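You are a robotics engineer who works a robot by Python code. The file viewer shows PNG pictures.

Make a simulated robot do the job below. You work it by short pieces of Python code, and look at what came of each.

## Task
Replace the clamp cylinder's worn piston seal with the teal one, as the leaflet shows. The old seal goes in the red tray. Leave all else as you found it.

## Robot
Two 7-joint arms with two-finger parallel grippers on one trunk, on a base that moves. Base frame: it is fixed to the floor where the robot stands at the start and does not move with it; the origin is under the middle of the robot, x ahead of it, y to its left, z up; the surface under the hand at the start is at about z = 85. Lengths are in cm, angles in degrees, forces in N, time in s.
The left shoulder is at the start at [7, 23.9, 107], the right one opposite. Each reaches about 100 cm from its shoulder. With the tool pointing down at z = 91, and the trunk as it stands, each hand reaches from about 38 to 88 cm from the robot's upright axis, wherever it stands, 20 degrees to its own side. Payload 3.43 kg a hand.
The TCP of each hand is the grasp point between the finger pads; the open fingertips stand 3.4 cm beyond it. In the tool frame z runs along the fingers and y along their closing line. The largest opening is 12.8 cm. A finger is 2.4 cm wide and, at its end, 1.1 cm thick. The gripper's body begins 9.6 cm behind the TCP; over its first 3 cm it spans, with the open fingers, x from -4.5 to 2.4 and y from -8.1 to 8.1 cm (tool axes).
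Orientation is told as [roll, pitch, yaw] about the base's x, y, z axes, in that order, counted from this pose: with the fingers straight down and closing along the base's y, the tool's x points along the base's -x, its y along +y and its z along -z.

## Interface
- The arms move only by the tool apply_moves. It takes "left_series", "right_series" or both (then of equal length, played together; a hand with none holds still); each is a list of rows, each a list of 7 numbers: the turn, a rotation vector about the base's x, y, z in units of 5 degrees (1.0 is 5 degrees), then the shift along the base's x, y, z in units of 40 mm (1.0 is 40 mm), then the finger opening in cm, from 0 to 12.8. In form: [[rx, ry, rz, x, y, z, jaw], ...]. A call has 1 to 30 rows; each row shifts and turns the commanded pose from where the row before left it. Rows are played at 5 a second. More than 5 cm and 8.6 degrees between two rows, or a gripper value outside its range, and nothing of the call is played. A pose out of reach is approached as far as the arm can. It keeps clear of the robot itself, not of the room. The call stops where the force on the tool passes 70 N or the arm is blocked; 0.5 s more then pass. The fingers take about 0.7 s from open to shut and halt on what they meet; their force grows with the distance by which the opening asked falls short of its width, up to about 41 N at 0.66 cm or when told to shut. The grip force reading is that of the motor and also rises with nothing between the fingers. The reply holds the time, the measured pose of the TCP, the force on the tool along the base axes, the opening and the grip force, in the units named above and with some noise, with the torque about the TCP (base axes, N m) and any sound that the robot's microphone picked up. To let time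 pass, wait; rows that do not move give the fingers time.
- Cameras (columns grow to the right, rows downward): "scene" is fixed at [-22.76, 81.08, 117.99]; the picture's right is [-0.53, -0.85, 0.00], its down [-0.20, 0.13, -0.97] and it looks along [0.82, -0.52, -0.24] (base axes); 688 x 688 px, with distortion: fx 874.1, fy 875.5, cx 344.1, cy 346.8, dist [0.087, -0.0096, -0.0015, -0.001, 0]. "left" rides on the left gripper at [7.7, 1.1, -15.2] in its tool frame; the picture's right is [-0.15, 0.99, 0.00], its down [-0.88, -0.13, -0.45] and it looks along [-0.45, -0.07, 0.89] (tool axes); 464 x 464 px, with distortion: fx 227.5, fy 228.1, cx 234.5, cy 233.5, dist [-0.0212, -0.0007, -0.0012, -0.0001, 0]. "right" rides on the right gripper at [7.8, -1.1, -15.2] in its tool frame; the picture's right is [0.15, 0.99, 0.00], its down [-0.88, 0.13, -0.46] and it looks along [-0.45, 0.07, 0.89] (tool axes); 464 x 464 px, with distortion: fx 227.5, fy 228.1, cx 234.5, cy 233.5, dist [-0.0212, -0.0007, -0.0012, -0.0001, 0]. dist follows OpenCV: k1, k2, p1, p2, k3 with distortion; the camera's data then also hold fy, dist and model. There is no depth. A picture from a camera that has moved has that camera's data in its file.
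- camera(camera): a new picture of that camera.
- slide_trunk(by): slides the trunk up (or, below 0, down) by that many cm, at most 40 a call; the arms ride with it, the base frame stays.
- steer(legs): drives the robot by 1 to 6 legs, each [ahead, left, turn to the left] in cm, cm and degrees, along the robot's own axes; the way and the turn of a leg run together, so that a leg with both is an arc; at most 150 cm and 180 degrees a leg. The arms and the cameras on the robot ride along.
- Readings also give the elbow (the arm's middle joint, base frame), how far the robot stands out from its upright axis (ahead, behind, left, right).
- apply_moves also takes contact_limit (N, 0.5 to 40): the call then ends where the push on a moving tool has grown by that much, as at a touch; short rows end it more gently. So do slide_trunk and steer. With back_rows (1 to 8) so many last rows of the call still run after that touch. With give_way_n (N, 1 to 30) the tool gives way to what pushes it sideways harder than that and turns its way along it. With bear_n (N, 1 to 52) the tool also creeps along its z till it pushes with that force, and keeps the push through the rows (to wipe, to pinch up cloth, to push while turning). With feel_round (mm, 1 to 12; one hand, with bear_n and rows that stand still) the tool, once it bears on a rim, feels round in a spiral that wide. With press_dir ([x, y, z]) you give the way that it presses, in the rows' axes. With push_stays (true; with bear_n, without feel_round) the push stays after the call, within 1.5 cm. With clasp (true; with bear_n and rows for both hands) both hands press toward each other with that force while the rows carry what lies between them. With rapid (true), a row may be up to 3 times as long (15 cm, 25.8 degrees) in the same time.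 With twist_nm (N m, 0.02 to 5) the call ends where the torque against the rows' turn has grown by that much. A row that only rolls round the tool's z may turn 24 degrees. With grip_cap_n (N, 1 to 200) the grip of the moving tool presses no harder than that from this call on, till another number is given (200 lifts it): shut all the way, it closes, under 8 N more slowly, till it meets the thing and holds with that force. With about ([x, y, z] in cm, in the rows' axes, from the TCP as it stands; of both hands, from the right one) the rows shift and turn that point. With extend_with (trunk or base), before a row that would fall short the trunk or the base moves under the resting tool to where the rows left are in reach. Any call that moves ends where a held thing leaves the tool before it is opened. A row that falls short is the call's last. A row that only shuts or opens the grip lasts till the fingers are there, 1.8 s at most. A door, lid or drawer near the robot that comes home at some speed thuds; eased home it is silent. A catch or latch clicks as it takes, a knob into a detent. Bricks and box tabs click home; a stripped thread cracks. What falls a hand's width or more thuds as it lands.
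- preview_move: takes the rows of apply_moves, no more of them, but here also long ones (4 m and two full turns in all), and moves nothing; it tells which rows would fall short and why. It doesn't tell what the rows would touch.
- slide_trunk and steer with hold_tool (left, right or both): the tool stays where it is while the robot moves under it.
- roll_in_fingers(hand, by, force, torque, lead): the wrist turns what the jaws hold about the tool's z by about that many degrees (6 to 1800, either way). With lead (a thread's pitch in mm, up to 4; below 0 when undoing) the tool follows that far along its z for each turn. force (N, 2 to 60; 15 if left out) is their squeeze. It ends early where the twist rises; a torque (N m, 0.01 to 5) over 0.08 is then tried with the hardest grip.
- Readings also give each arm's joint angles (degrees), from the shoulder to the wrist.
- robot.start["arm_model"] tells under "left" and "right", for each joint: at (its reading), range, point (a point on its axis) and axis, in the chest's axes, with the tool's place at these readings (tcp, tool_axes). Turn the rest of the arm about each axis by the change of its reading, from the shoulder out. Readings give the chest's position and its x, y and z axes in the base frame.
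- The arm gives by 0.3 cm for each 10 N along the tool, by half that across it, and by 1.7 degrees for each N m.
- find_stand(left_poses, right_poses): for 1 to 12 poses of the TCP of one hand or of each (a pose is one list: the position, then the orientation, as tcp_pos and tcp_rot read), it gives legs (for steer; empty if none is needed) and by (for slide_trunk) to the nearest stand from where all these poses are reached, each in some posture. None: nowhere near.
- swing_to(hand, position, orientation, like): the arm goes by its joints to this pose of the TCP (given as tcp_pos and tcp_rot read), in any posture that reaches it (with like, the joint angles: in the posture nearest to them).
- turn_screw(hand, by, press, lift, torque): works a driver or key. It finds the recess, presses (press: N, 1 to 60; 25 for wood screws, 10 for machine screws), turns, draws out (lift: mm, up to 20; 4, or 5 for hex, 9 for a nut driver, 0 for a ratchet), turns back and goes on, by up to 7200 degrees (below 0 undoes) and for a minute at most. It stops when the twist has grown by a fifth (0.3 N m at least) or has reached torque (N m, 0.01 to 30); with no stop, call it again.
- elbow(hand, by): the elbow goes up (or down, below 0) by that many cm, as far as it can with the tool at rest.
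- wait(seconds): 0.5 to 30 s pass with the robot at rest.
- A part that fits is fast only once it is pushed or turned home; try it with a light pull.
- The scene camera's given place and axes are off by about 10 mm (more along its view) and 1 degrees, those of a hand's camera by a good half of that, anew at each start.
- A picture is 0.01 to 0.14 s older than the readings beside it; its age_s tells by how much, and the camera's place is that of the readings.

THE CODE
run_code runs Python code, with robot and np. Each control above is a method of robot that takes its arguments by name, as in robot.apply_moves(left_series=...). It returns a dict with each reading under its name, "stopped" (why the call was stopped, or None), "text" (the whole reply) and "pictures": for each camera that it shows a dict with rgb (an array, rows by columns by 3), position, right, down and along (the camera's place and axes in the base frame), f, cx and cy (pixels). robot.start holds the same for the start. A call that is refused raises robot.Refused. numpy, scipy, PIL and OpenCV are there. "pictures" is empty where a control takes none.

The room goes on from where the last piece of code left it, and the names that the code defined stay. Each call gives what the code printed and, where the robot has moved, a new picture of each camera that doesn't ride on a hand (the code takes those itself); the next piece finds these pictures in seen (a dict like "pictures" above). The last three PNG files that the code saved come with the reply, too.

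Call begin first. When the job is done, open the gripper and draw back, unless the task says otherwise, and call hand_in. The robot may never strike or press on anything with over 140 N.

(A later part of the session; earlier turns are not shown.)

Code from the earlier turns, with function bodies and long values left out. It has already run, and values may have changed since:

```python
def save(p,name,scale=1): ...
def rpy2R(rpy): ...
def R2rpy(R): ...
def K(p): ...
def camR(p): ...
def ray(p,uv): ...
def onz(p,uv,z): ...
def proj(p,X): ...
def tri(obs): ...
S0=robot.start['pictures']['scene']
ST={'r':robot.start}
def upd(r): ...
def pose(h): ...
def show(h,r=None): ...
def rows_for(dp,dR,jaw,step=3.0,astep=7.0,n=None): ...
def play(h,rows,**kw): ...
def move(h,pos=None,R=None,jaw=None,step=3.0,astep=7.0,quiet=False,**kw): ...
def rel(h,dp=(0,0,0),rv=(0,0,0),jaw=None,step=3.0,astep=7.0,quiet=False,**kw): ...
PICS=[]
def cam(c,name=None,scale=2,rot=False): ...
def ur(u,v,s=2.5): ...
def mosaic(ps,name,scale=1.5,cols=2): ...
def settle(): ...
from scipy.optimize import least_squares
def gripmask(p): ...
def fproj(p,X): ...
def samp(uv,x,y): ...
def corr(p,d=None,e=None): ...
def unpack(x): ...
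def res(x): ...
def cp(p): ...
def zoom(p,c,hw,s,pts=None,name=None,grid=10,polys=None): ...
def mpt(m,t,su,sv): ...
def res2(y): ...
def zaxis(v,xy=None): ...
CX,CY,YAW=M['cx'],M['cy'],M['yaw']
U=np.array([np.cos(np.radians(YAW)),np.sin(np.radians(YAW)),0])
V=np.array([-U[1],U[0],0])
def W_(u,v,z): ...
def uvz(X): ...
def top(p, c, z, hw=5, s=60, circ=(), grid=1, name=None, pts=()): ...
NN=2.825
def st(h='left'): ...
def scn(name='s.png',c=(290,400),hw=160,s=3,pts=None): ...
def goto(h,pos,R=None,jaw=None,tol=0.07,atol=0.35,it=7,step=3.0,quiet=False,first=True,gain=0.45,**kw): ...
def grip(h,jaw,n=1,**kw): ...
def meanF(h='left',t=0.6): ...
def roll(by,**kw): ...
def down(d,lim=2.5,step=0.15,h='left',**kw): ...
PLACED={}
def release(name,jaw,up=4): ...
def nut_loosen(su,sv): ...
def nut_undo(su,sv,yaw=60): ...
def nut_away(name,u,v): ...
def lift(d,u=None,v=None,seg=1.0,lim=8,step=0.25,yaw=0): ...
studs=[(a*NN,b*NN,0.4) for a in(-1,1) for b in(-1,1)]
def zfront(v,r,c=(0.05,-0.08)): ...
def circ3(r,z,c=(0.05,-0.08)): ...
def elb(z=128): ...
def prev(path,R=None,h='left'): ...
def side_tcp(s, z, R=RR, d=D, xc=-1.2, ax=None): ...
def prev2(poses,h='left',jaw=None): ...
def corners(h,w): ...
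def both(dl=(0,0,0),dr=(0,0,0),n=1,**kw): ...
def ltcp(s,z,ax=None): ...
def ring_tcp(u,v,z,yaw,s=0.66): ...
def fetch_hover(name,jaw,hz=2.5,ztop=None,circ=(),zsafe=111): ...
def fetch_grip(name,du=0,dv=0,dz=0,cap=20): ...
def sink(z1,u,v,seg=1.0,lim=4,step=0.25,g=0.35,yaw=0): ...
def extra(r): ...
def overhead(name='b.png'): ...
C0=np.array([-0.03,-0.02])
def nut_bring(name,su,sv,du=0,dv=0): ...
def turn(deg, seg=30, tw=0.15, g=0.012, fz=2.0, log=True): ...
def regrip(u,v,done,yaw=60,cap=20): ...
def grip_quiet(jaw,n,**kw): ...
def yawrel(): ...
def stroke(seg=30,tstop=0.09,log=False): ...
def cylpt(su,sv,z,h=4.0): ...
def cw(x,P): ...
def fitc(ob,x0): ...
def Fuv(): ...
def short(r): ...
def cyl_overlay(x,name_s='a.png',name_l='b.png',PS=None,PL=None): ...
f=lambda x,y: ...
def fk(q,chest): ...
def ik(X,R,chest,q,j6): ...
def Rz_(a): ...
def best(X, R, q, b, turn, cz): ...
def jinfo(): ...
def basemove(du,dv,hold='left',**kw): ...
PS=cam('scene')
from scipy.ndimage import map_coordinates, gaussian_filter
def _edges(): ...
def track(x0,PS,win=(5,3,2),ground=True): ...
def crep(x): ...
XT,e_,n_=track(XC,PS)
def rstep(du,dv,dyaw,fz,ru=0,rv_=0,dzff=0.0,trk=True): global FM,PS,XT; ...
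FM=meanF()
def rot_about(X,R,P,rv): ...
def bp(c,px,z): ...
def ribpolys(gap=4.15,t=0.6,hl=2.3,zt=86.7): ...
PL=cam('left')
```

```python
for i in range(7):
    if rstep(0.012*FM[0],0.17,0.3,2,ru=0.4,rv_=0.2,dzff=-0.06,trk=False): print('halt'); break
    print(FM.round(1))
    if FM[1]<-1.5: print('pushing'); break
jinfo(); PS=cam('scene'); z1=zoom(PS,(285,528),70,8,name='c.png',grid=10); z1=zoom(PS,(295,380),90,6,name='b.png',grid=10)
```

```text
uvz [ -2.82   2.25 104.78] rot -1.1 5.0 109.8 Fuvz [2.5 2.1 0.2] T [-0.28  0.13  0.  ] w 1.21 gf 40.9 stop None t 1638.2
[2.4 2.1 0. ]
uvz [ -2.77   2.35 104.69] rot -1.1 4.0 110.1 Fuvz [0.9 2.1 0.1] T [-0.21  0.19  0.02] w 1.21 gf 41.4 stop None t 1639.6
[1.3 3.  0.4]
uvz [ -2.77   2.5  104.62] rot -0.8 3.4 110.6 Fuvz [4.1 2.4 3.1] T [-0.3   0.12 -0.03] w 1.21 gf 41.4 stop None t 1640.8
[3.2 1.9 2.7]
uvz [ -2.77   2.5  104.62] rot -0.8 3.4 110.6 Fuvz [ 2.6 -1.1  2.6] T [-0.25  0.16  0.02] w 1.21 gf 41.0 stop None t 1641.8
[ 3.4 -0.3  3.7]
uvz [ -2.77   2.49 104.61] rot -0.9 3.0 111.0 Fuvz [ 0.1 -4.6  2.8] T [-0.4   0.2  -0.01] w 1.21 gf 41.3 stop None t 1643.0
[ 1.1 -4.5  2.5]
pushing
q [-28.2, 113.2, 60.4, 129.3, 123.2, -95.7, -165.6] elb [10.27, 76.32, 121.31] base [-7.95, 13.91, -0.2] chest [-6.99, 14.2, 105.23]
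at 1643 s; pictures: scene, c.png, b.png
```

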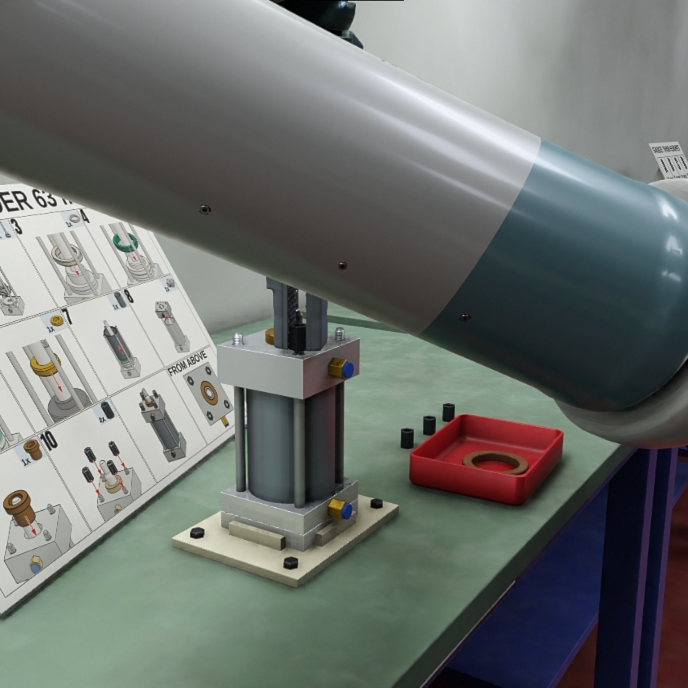

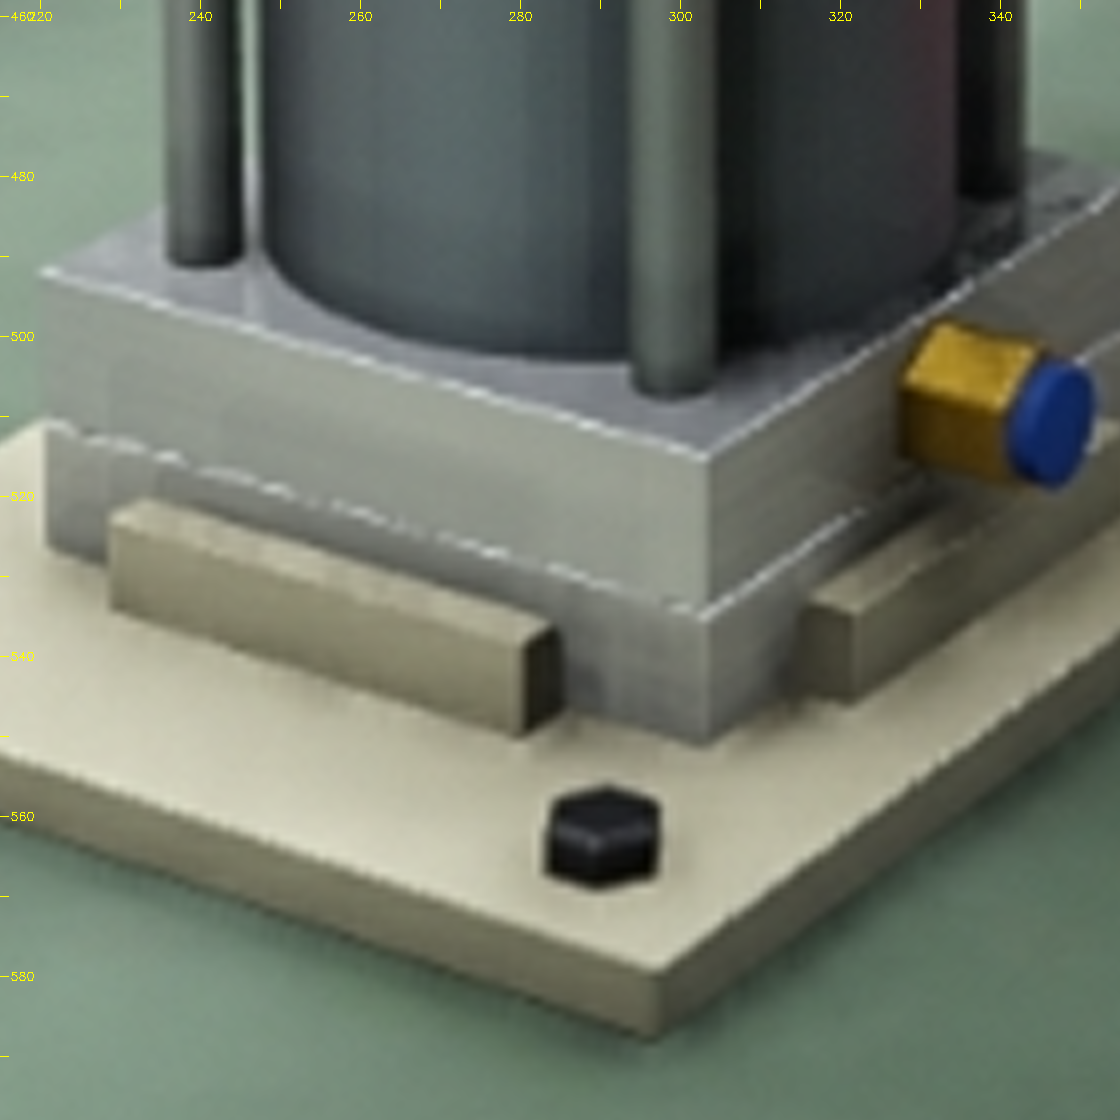

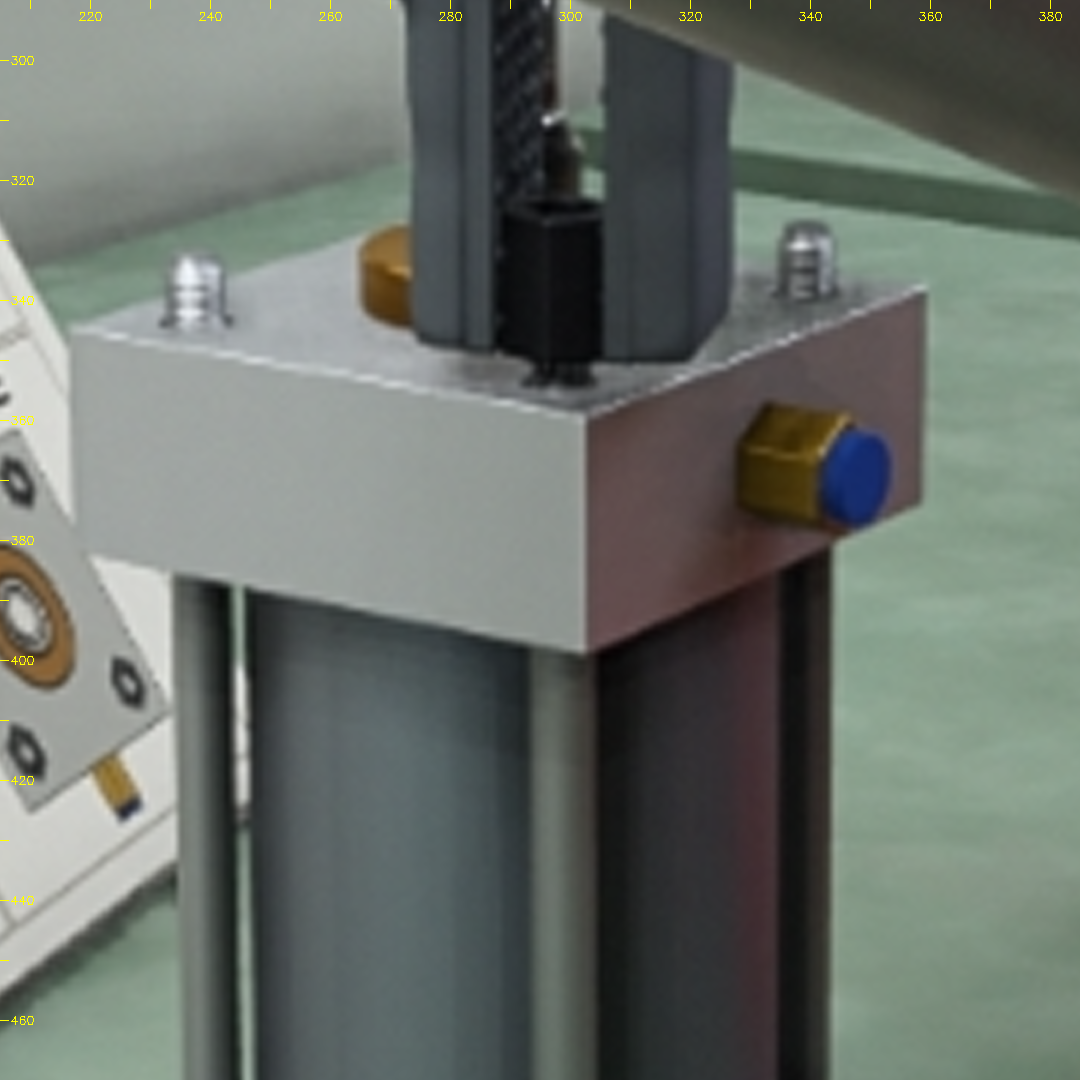

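```python
rel('left',-0.1*V,quiet=True); print(meanF())
grip('left',2.3,2)
r=rel('left',(0,0,6.5),step=0.6,quiet=True,contact_limit=5); st()
assert not r['stopped'] and not short(r)
r=move('left',None,[0,0,YAW+115],quiet=True); st()
for k in range(4):
    r=rel('left',(0,0,0),(0,0,245/4),astep=7.6,quiet=True); jinfo()
    assert not r['stopped'] and not short(r)
st()
r=upd(robot.steer(legs=[[7.95,-13.85,0.0]],hold_tool='left')); st(); jinfo()
PS=cam('scene')
```

```text
[ 1.22 -5.09  2.69]
uvz [ -2.77   2.5  104.64] rot -0.6 2.8 111.1 Fuvz [ 0.5 -0.   1.5] T [-0.   -0.03 -0.02] w 2.29 gf 0.1 stop None t 1645.5
uvz [ -2.73   2.42 111.01] rot -1.4 2.1 111.0 Fuvz [ 0.2 -0.6  0.8] T [ 0.01  0.02 -0.02] w 2.29 gf 0.0 stop None t 1648.6
uvz [ -2.69   2.44 110.99] rot 0.0 0.0 115.2 Fuvz [ 0.6 -0.5  0.3] T [-0.01 -0.    0.  ] w 2.29 gf 0.2 stop None t 1649.3
q [-16.0, 121.1, 50.1, 120.7, 131.5, -97.7, -107.3] elb [8.49, 73.69, 128.07] base [-7.95, 13.91, -0.2] chest [-6.93, 14.19, 105.16]
q [-7.4, 126.4, 36.9, 120.5, 134.4, -91.5, -52.0] elb [5.82, 71.27, 131.45] base [-7.95, 13.91, -0.2] chest [-6.94, 14.19, 105.15]
q [-1.0, 133.1, 25.4, 120.6, 137.9, -84.9, 2.3] elb [3.29, 68.37, 135.23] base [-7.95, 13.91, -0.2] chest [-6.94, 14.18, 105.13]
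q [-1.1, 132.9, 25.6, 120.6, 137.7, -85.0, 63.9] elb [3.44, 68.39, 135.29] base [-7.95, 13.91, -0.2] chest [-6.94, 14.18, 105.2]
uvz [ -2.83   2.67 110.88] rot 0.2 0.2 0.4 Fuvz [-0.8 -0.2 -0.4] T [-0.01  0.    0.  ] w 2.29 gf 0.1 stop None t 1658.8
uvz [ -2.64   2.81 110.88] rot 0.0 0.2 0.5 Fuvz [ 0.5 -0.1 -0.5] T [0.04 0.01 0.04] w 2.29 gf 0.0 stop None t 1662.8
q [26.1, 113.3, 8.5, 119.3, 127.9, -108.2, 56.7] elb [3.11, 63.4, 122.51] base [0.87, 0.72, 0.2] chest [0.91, 0.54, 105.13]
at 1663 s; pictures: scene
```

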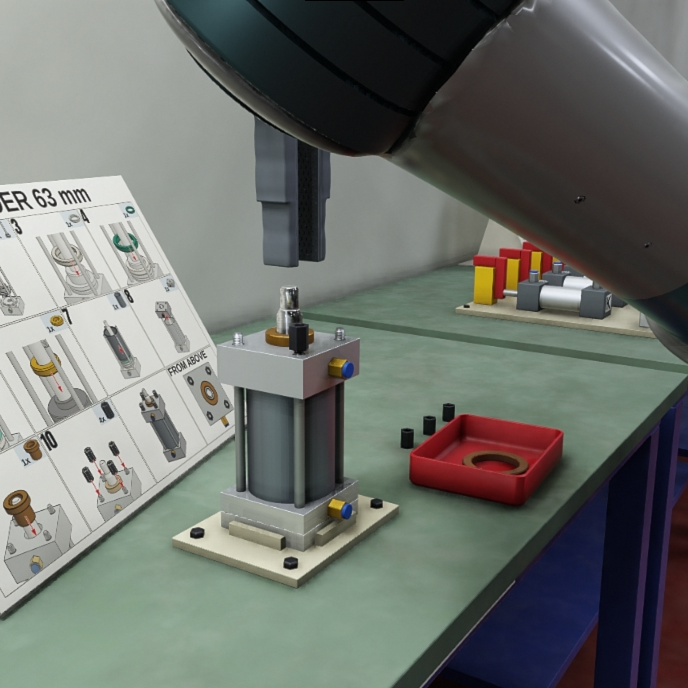

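```python
print(studs, C0)
P=overhead('b.png'); st()
PS=cam('scene')
mosaic([zoom(S0,(290,345),80,6,grid=10),zoom(PS,(290,345),80,6,grid=10)],'a.png',1)
```

```text
[(-2.825, -2.825, 0.4), (-2.825, 2.825, 0.4), (2.825, -2.825, 0.4), (2.825, 2.825, 0.4)] [-0.03 -0.02]
uvz [  7.76  -1.13 111.  ] rot 0.0 0.0 -0.1 Fuvz [ 0.1 -0.3  0.1] T [-0.04 -0.01  0.  ] w 12.8 gf 0.0 stop None t 1664.6
at 1665 s; pictures: scene, b.png, a.png
```

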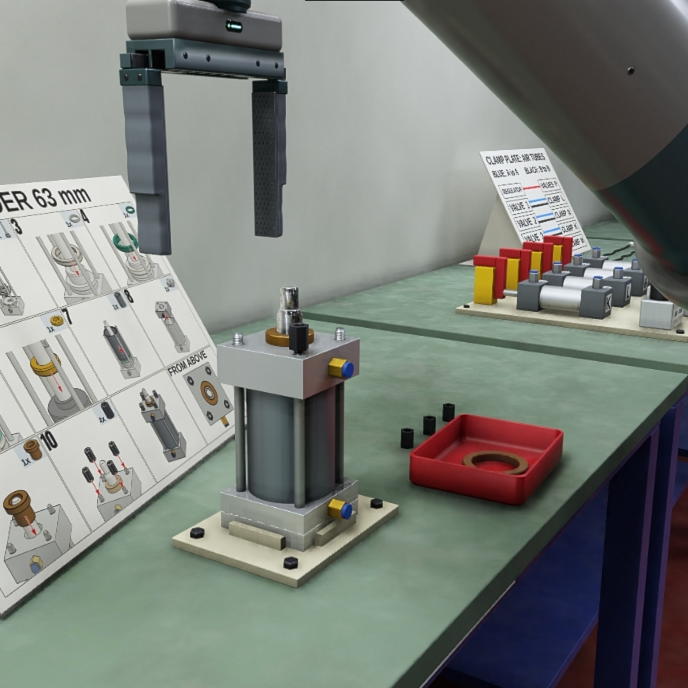

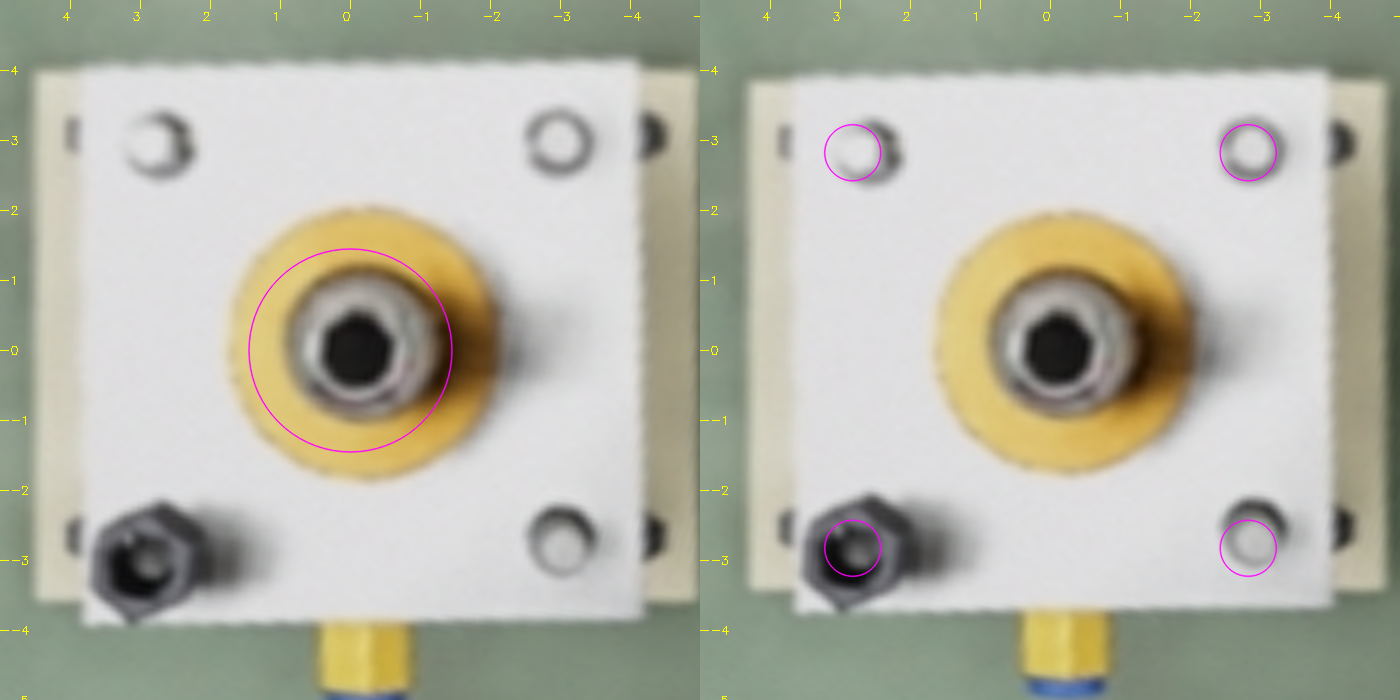

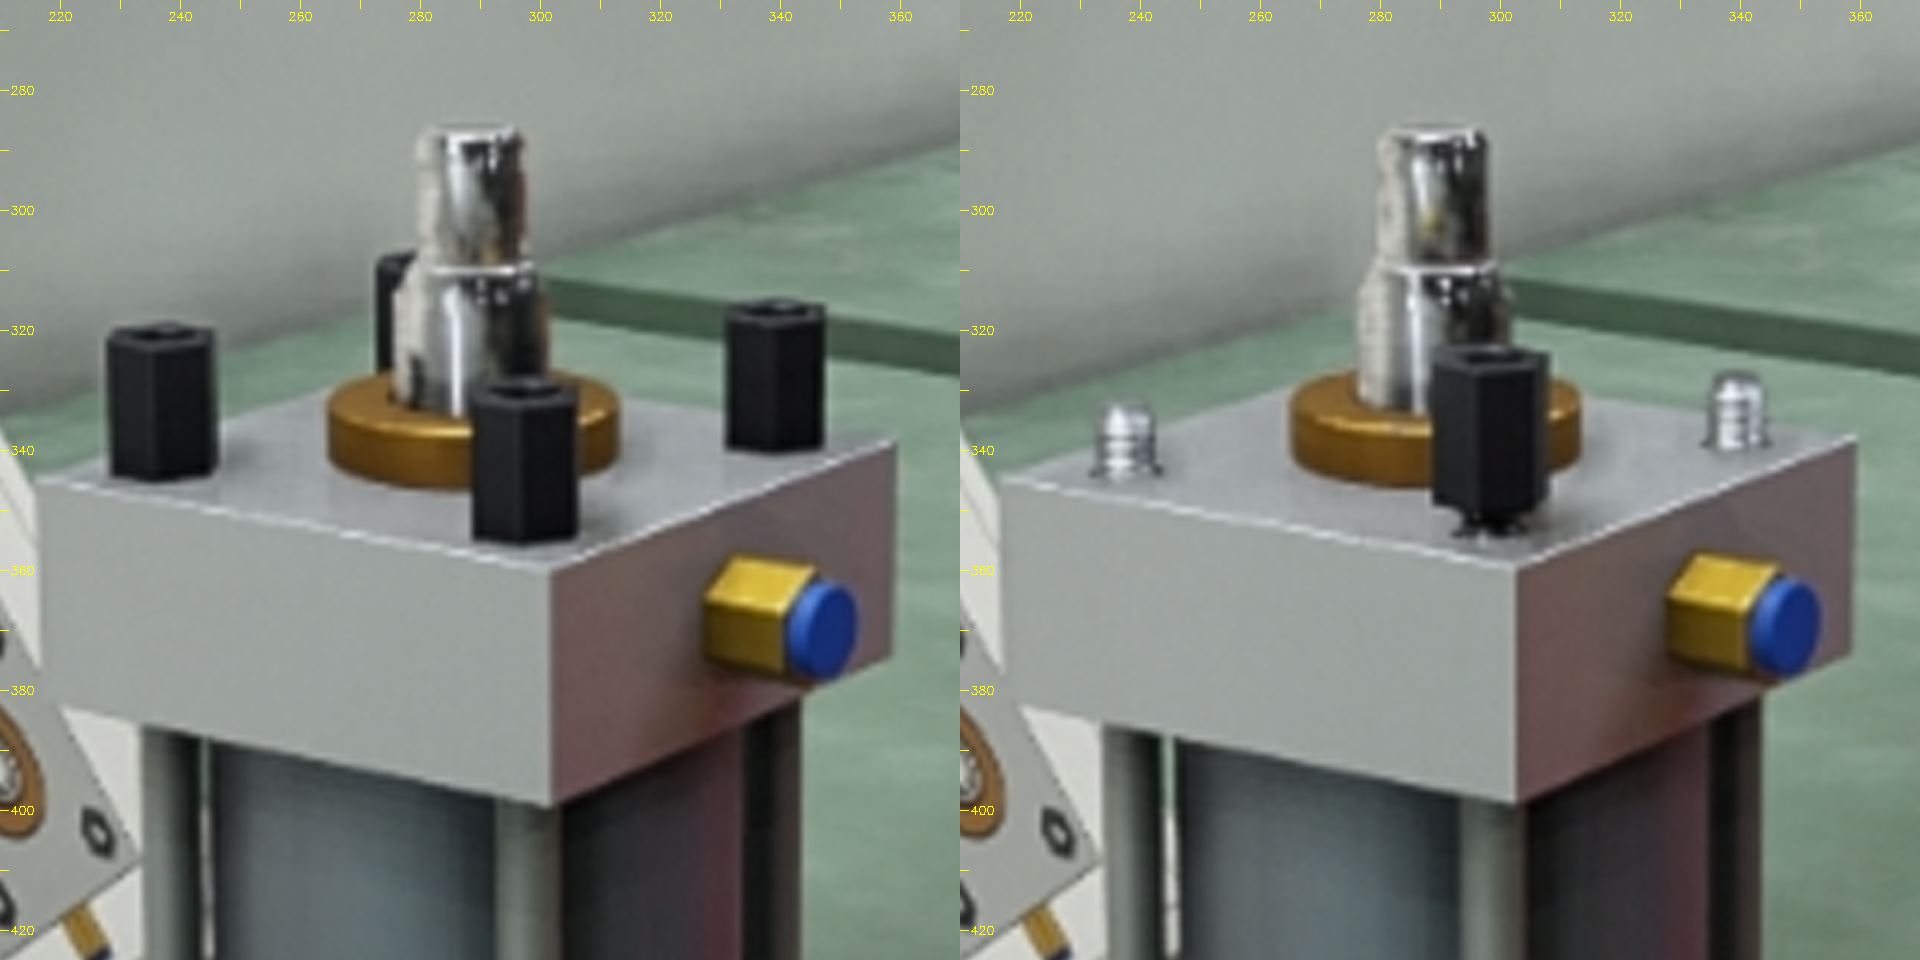

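```python
def sqfit(P,z=100.77,h=4.0,x0=(0,0,0),spans=None):
    q=cp(P); img=gaussian_filter(P['rgb'].astype(float).mean(2),0.5); pts=[]
    for k,(n,t) in enumerate([((1,0),(0,1)),((-1,0),(0,1)),((0,1),(1,0)),((0,-1),(1,0))]):
        n=np.array(n,float);t=np.array(t,float)
        for s in ([-2,-1.6,1.6,2] if k==1 else np.linspace(-2,2,9)) if k else np.linspace(-3.4,3.4,11):
            d=np.arange(-.45,.451,.02); Q=np.array(x0[:2])+s*t+(h+d[:,None])*n
            uv=fproj(q,np.array([CX,CY,z])+Q[:,:1]*U+Q[:,1:]*V); I=map_coordinates(img,[uv[:,1],uv[:,0]],order=3)
            g=-np.gradient(I); i=g.argmax(); w=np.clip(g-0.5*g[i],0,None)*(np.abs(np.arange(len(g))-i)<8)
            pts.append((n,t,s,(w*d).sum()/w.sum()))
    A=np.array([[n[0],n[1],s*(t[0]*n[1]-t[1]*n[0]),1] for n,t,s,d in pts]); b_=np.array([d for *_,d in pts])
    x=least_squares(lambda x:A@x-b_,np.zeros(4),loss='soft_l1',f_scale=0.02).x
    return np.array([x[0]+x0[0],x[1]+x0[1],np.degrees(x[2]),x[3]])
L_=[]
for i in range(6):
    settle(); P=cam('left'); L_.append(sqfit(P)); print(L_[-1].round(3),uvz(P['tcp']))
print(np.mean(L_,0).round(3))
for p in PICS:
    if p['cam']=='left' and np.linalg.norm(uvz(p['tcp'])-[7.7,-1.1,111])<0.6 and p['id']<P['id']-7:
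        try: print(p['id'],sqfit(p).round(3),uvz(p['tcp']))
        except Exception as e: print(p['id'],e)
```

```text
[-0.17  0.14  0.53  0.28] [  7.75  -1.12 110.99]
[-0.17  0.14  0.51  0.28] [  7.75  -1.12 110.99]
[-0.17  0.14  0.51  0.28] [  7.75  -1.12 110.99]
[-0.17  0.14  0.52  0.28] [  7.75  -1.12 110.99]
[-0.17  0.14  0.53  0.28] [  7.75  -1.12 110.99]
[-0.17  0.14  0.53  0.28] [  7.75  -1.12 110.99]
[-0.17  0.14  0.52  0.28]
code118:9: RuntimeWarning: invalid value encountered in scalar divide
  pts.append((n,t,s,(w*d).sum()/w.sum()))
40 Residuals are not finite in the initial point.
48 Residuals are not finite in the initial point.
68 Residuals are not finite in the initial point.
86 Residuals are not finite in the initial point.
104 Residuals are not finite in the initial point.
111 [-0.3   0.14  0.34  0.28] [  7.61  -1.12 110.9 ]
116 [-0.09 -0.1   0.14  0.  ] [  7.65  -0.97 111.06]
at 1668 s; pictures: scene
```

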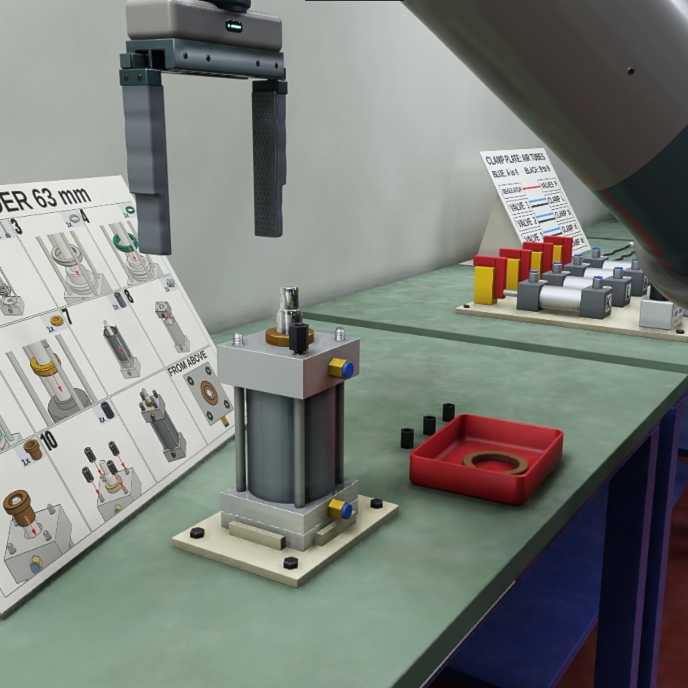

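```python
def sqfit(P,z=100.77,h=4.0,x0=(0,0,0),w_=0.32):
    q=cp(P); img=gaussian_filter(P['rgb'][...,2].astype(float),0.5); pts=[]
    for k,(n,t) in enumerate([((1,0),(0,1)),((-1,0),(0,1)),((0,1),(1,0)),((0,-1),(1,0))]):
        n=np.array(n,float);t=np.array(t,float)
        S=[np.linspace(-3.4,3.4,11),[-3.4,-3,-2.6,-2.2,-1.8,-1.4,1.2,1.5,1.8],np.linspace(-1.8,2.2,9),np.linspace(-1.8,2.2,9)][k]
        for s in S:
            d=np.arange(-w_,w_+.001,.02); Q=np.array(x0[:2])+s*t+(h+d[:,None])*n
            uv=fproj(q,np.array([CX,CY,z])+Q[:,:1]*U+Q[:,1:]*V); I=map_coordinates(img,[uv[:,1],uv[:,0]],order=3)
            g=-np.gradient(I); i=g.argmax(); w=np.clip(g-0.5*g[i],0,None)*(np.abs(np.arange(len(g))-i)<8)
            if w.sum()>0: pts.append((n,t,s,(w*d).sum()/w.sum()))
    A=np.array([[n[0],n[1],s*(t[0]*n[1]-t[1]*n[0]),1] for n,t,s,d in pts]); b_=np.array([d for *_,d in pts])
    x=least_squares(lambda x:A@x-b_,np.zeros(4),loss='soft_l1',f_scale=0.02).x
    return np.array([x[0]+x0[0],x[1]+x0[1],np.degrees(x[2]),x[3]])
print('now',sqfit(P,x0=(.1,-.1,0)).round(3))
for i in(111,116): print(i,sqfit(PICS[i]).round(3))
mosaic([top(PICS[116],(0,0),85.8,8,45),top(P,(0,0),85.8,8,45)],'a.png',1)
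mosaic([top(PICS[116],(0,0),101.8,5,70,studs),top(P,(0,0),101.8,5,70,studs)],'b.png',1)
```

```text
now [ 0.11 -0.16  0.62 -0.01]
111 [-0.03 -0.15  0.43 -0.01]
116 [-0.08 -0.13  0.04 -0.01]
at 1668 s; pictures: a.png, b.png
```

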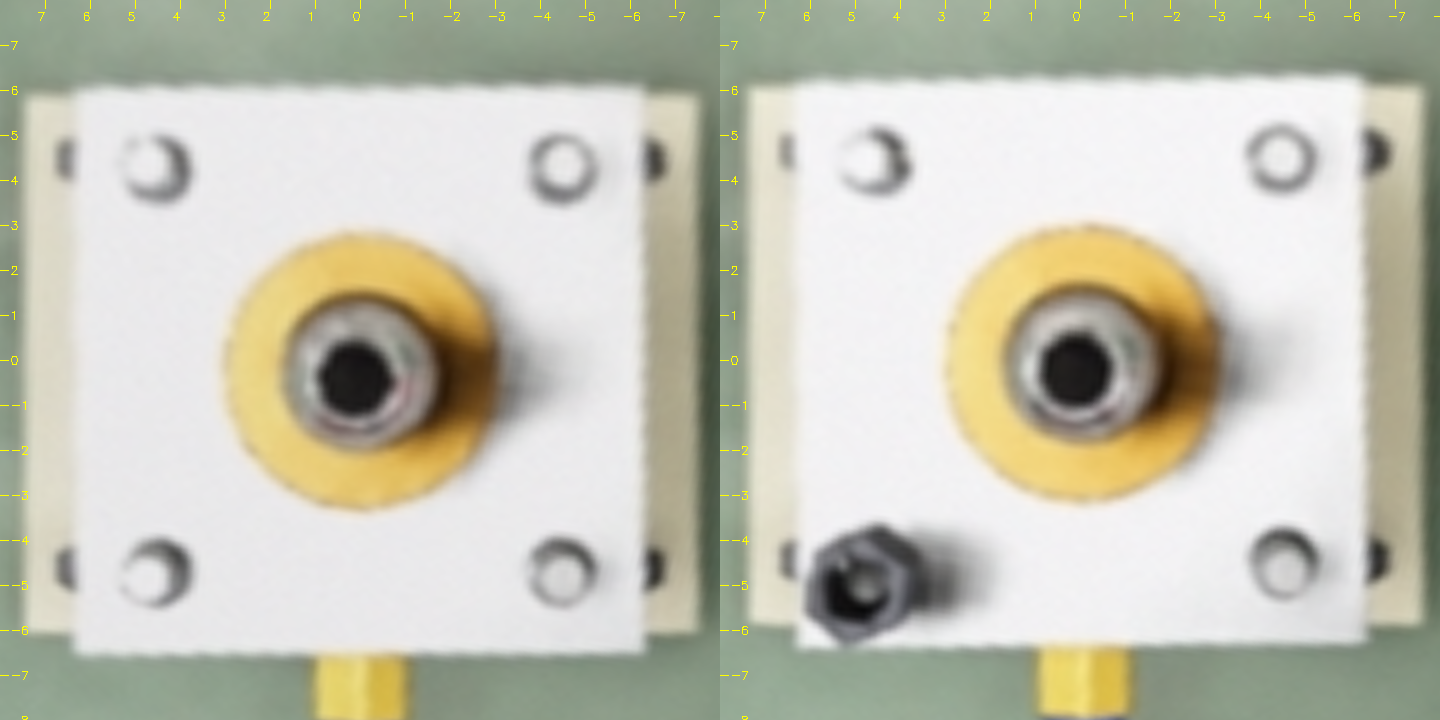

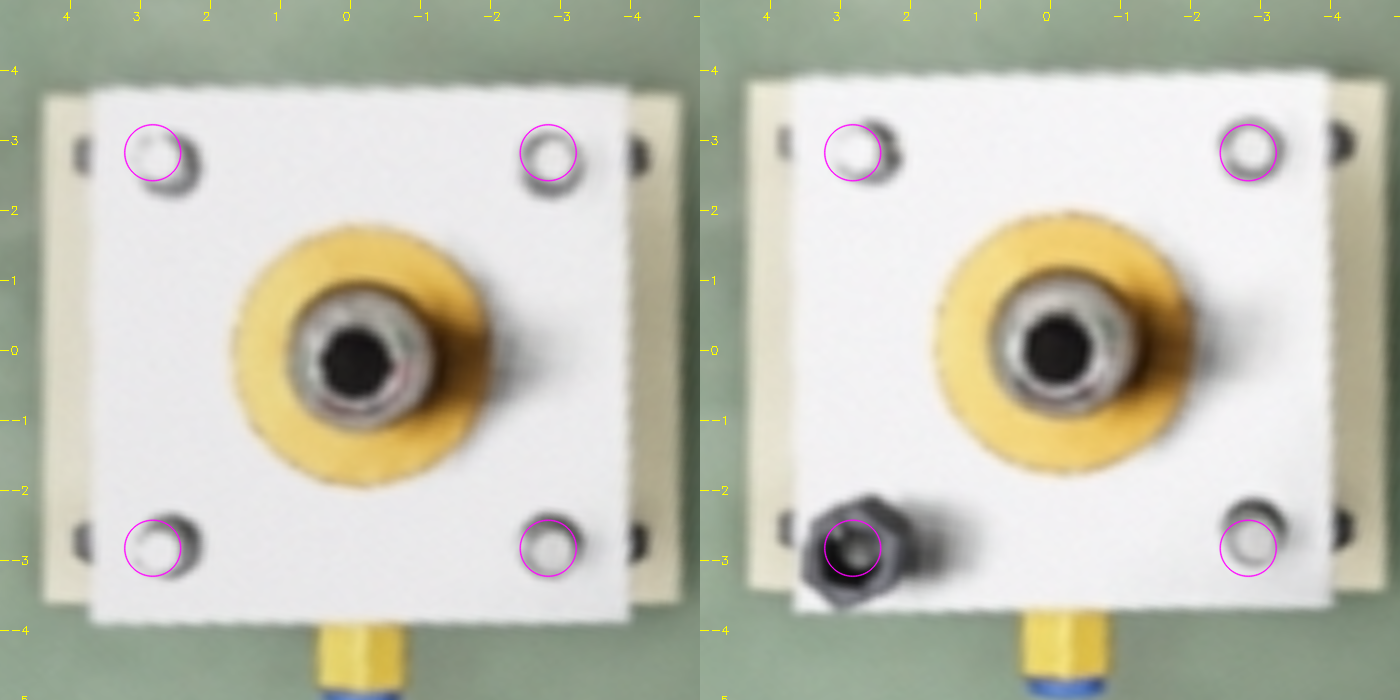

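```python
C0=np.array([0.03,-0.05])
def studuv(su,sv): return C0+Rz_(0.5)[:2,:2]@np.array([su*NN,sv*NN])
u_,v_=studuv(-1,1); print(u_,v_)
goto('left',W_(u_,v_,111),51,jaw=2.2,it=0,quiet=True); elb(131)
goto('left',W_(u_,v_,107.3),51,tol=0.05,atol=0.3,it=8,gain=0.35); settle(); jinfo()
p=cam('left'); PS=cam('scene')
mosaic([top(p,(u_,v_),103.05,2.5,120,[(u_,v_,0.75),(u_,v_,0.4)]),zoom(PS,(298,320),50,6,grid=10)],'a.png',1)
```

```text
-2.8195448954391904 2.7502399698733777
it 8 uvz [ -2.74   2.61 107.18] rot 0.2 -0.2 51.2 Fuvz [0.4 0.1 0.3] T [-0.02  0.02  0.02] w 2.19 gf 0.1 stop None t 1674.9
q [27.1, 129.5, -11.7, 125.0, 129.7, -85.9, 95.6] elb [-1.78, 57.91, 131.6] base [0.87, 0.72, 0.2] chest [0.84, 0.53, 106.09]
at 1675 s; pictures: scene, a.png
```

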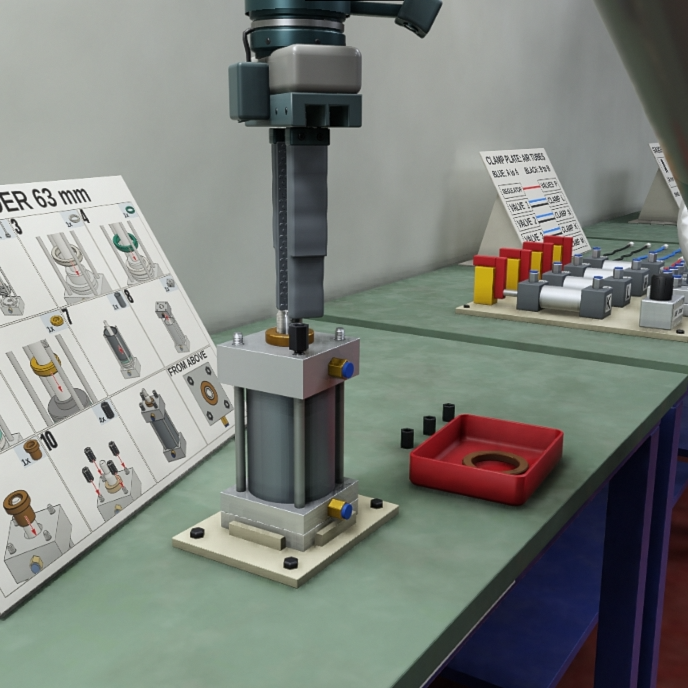

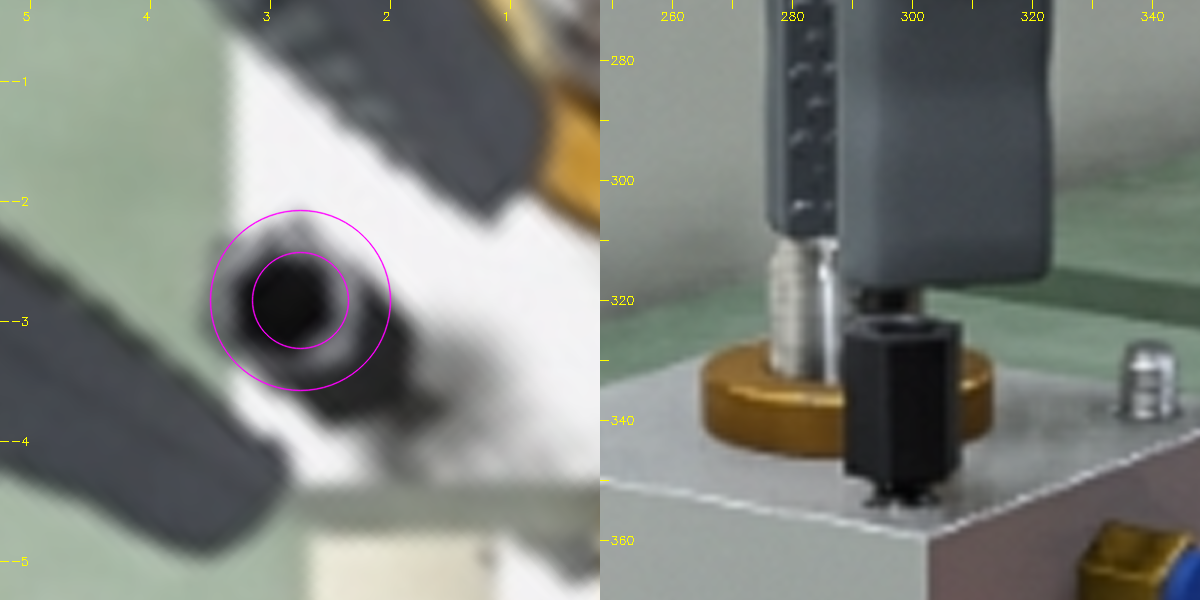

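```python
u_,v_=-2.84,2.83
goto('left',W_(u_,v_,106.6),51,tol=0.06,atol=0.3,it=4,gain=0.4,contact_limit=4)
goto('left',W_(u_,v_,105.55),51,tol=0.06,atol=0.3,it=5,gain=0.4,contact_limit=4)
grip('left',0,3,grip_cap_n=20); print(meanF()); st()
p=cam('left'); PS=cam('scene')
mosaic([zoom(p,(238,205),30,10),zoom(PS,(298,330),50,6,grid=10)],'a.png',1)
```

```text
it 4 uvz [ -2.88   2.77 106.47] rot -0.1 0.2 51.3 Fuvz [-0.8  0.4 -0.3] T [0.02 0.01 0.01] w 2.19 gf 0.1 stop None t 1678.5
it 5 uvz [ -2.89   2.73 105.64] rot 0.0 -0.2 51.2 Fuvz [-0.9  0.1  0.4] T [ 0.03 -0.   -0.01] w 2.19 gf 0.1 stop None t 1682.6
uvz [ -2.93   2.75 105.78] rot 0.0 0.1 51.2 Fuvz [-3.3 -0.6  0.4] T [ 0.    0.08 -0.01] w 1.24 gf 20.2 stop None t 1683.8
[-2.87 -0.24 -0.17]
uvz [ -2.93   2.75 105.78] rot 0.0 0.1 51.2 Fuvz [-3.6 -0.2 -0.5] T [ 0.05  0.11 -0.01] w 1.24 gf 19.9 stop None t 1684.4
at 1684 s; pictures: scene, a.png
```

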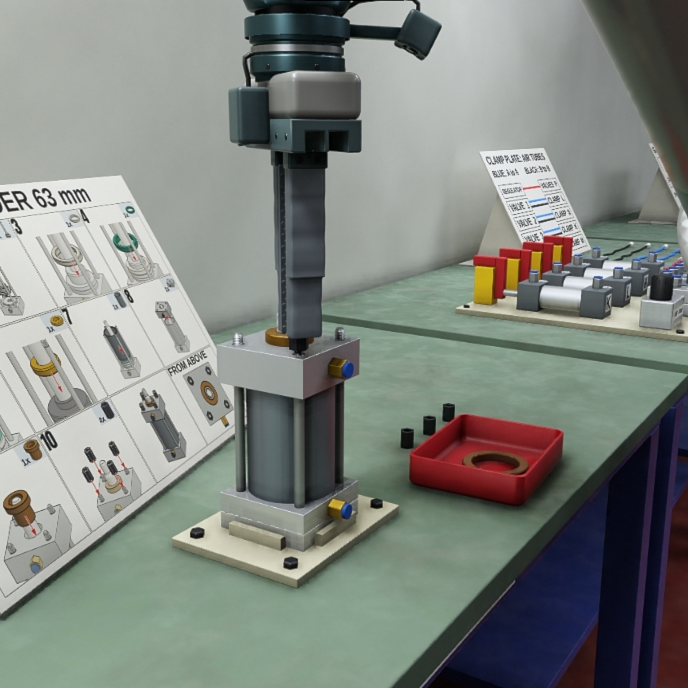

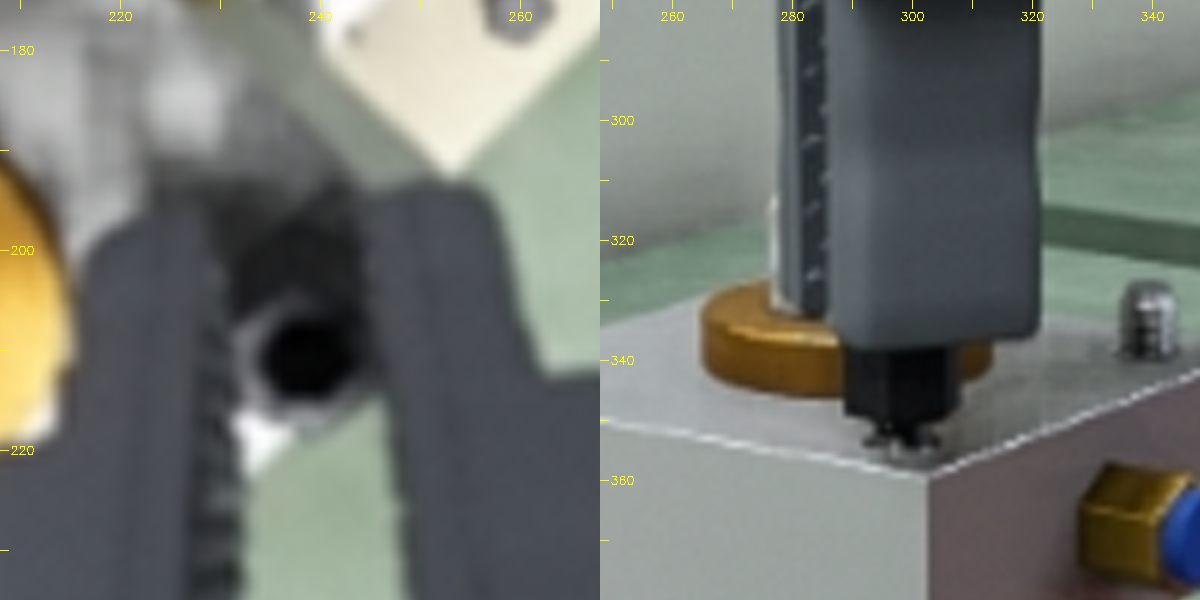

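```python
rel('left',-0.05*U,quiet=True); print(meanF()); st()
r=roll(360,force=20,lead=1.25); jinfo()
p=cam('left'); PS=cam('scene')
mosaic([zoom(p,(238,205),30,10),zoom(PS,(298,330),50,6,grid=10)],'a.png',1)
```

```text
[-3.1   0.24  0.32]
uvz [ -2.93   2.75 105.78] rot 0.0 0.1 51.2 Fuvz [-3.4 -0.2 -0.4] T [0.   0.1  0.02] w 1.24 gf 19.8 stop None t 1685.3
[] ['fingers rolled: 360.0', 'strokes: 3']
uvz [ -2.93   2.94 105.67] rot 0.3 -0.2 -128.8 Fuvz [ 0.9 -0.1  0.6] T [0.01 0.02 0.01] w 2.15 gf 0.1 stop None t 1703.3
q [35.3, 109.9, -5.4, 126.8, 122.5, -103.3, -70.7] elb [1.95, 64.64, 119.65] base [0.87, 0.72, 0.2] chest [1.06, 0.58, 106.06]
at 1703 s; pictures: scene, a.png
```

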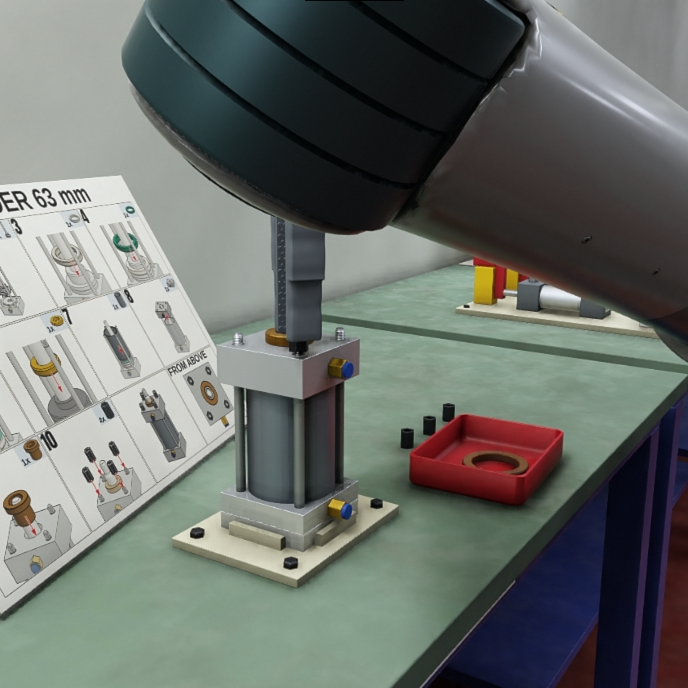

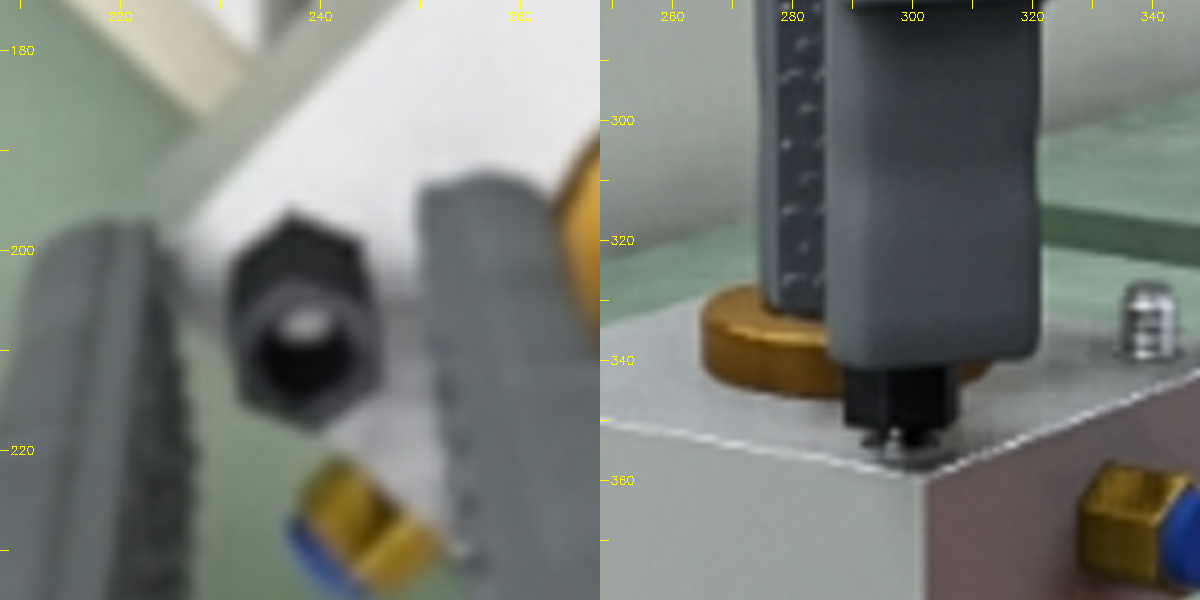

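```python
def yawu():
    y=yawrel(); g=ST['r']['left_joint angles'][6]-52
    return y+360*round((g-y)/360)
def yawto(t):
    assert -170<t<115
    d=t-yawu(); n=int(np.ceil(abs(d)/60))
    for i in range(n):
        r=rel('left',(0,0,0),(0,0,d/n),astep=7.6,quiet=True)
        assert not r['stopped'] and not short(r), r['text']
def look(name='a.png',c=(298,330)):
    global PS,PLk
    PLk=cam('left'); PS=cam('scene')
    mosaic([zoom(PLk,(238,205),30,10),zoom(PS,c,50,6,grid=10)],name,1)
print(yawu())
r=roll(360,force=20,lead=1.25); jinfo(); look('a.png')
```

```text
-128.843022673907
[] ['fingers rolled: 360.0', 'strokes: 4']
uvz [ -2.96   2.96 105.64] rot 0.1 -0.4 -128.7 Fuvz [-0.7  0.2 -0.2] T [ 0.01 -0.02 -0.02] w 2.15 gf 0.0 stop None t 1729.7
q [35.1, 110.4, -5.8, 126.6, 122.8, -102.8, -71.1] elb [1.9, 64.74, 119.99] base [0.87, 0.72, 0.2] chest [1.06, 0.58, 106.04]
at 1730 s; pictures: scene, a.png
```

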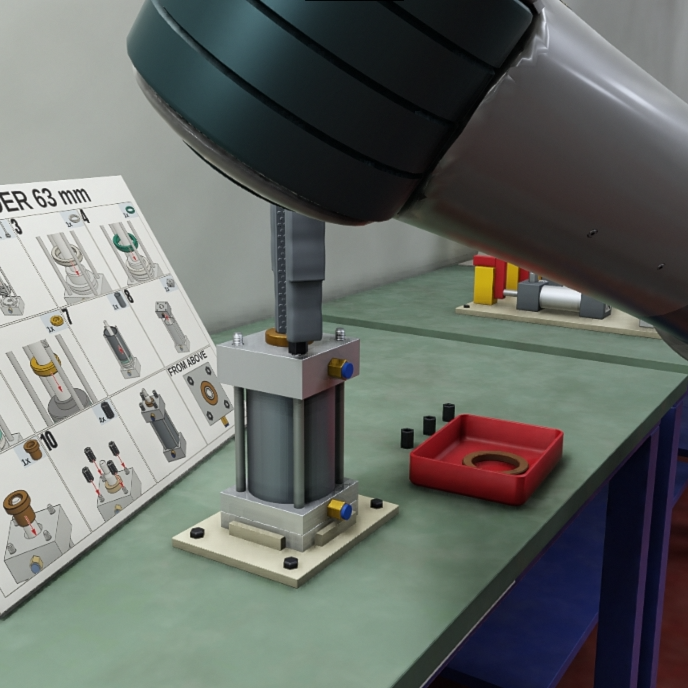

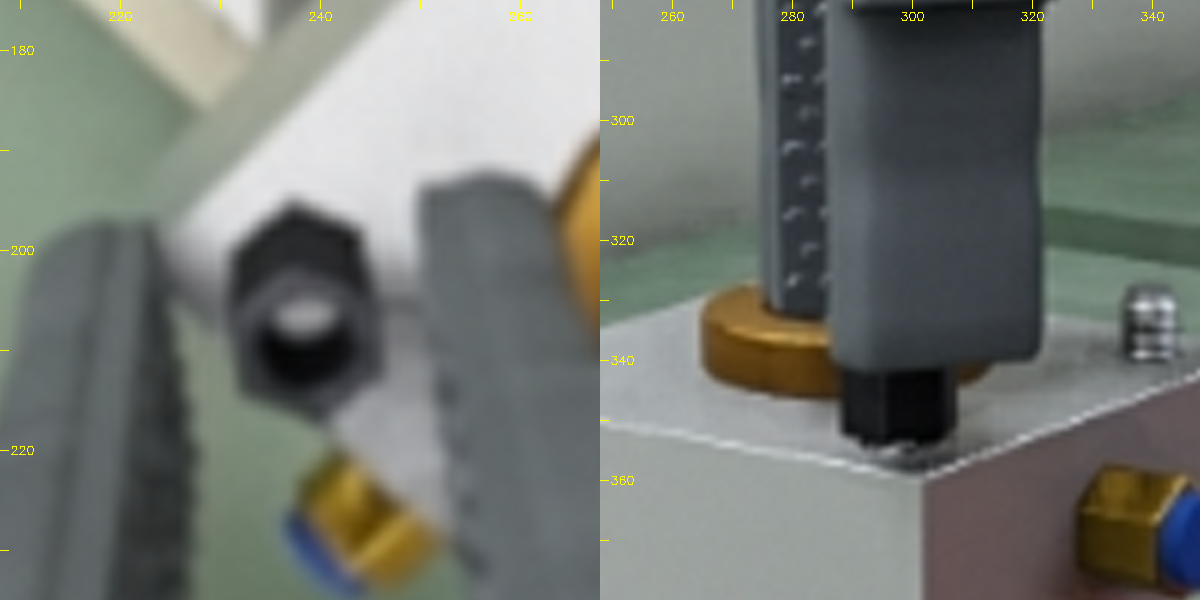

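```python
r=rel('left',(0,0,5.4),step=0.8,quiet=True,contact_limit=5); assert not r['stopped']
yawto(0); st(); jinfo()
fetch_hover('nut+-',2.6,2.0,86.9,(0.75,0.4)); st(); jinfo(); print(uvz(PLACED['nut+-'][0]))
```

```text
uvz [ -2.94   2.89 110.78] rot 0.1 0.0 -0.1 Fuvz [0.2 0.9 0.4] T [0.01 0.   0.01] w 2.15 gf 0.0 stop None t 1737.6
q [26.9, 132.3, -9.5, 120.8, 133.4, -89.0, 40.9] elb [-2.57, 56.56, 133.03] base [0.87, 0.72, 0.2] chest [1.05, 0.57, 106.1]
it 2 uvz [  1.16 -22.09  91.36] rot -0.1 -0.3 -0.0 Fuvz [-1.3 -0.  -0.2] T [0.   0.01 0.02] w 2.65 gf 0.0 stop None t 1743.0
uvz [  1.15 -22.1   91.35] rot -0.1 -0.2 -0.0 Fuvz [ 0.9  0.3 -0.5] T [-0.01  0.    0.  ] w 2.65 gf 0.1 stop None t 1743.5
q [-35.3, 134.8, 35.3, 131.7, 112.4, -60.8, 87.2] elb [28.04, 53.78, 130.36] base [0.87, 0.72, 0.2] chest [0.91, 0.49, 106.14]
[  1.17 -22.03  89.36]
at 1743 s; pictures: scene, a.png
```

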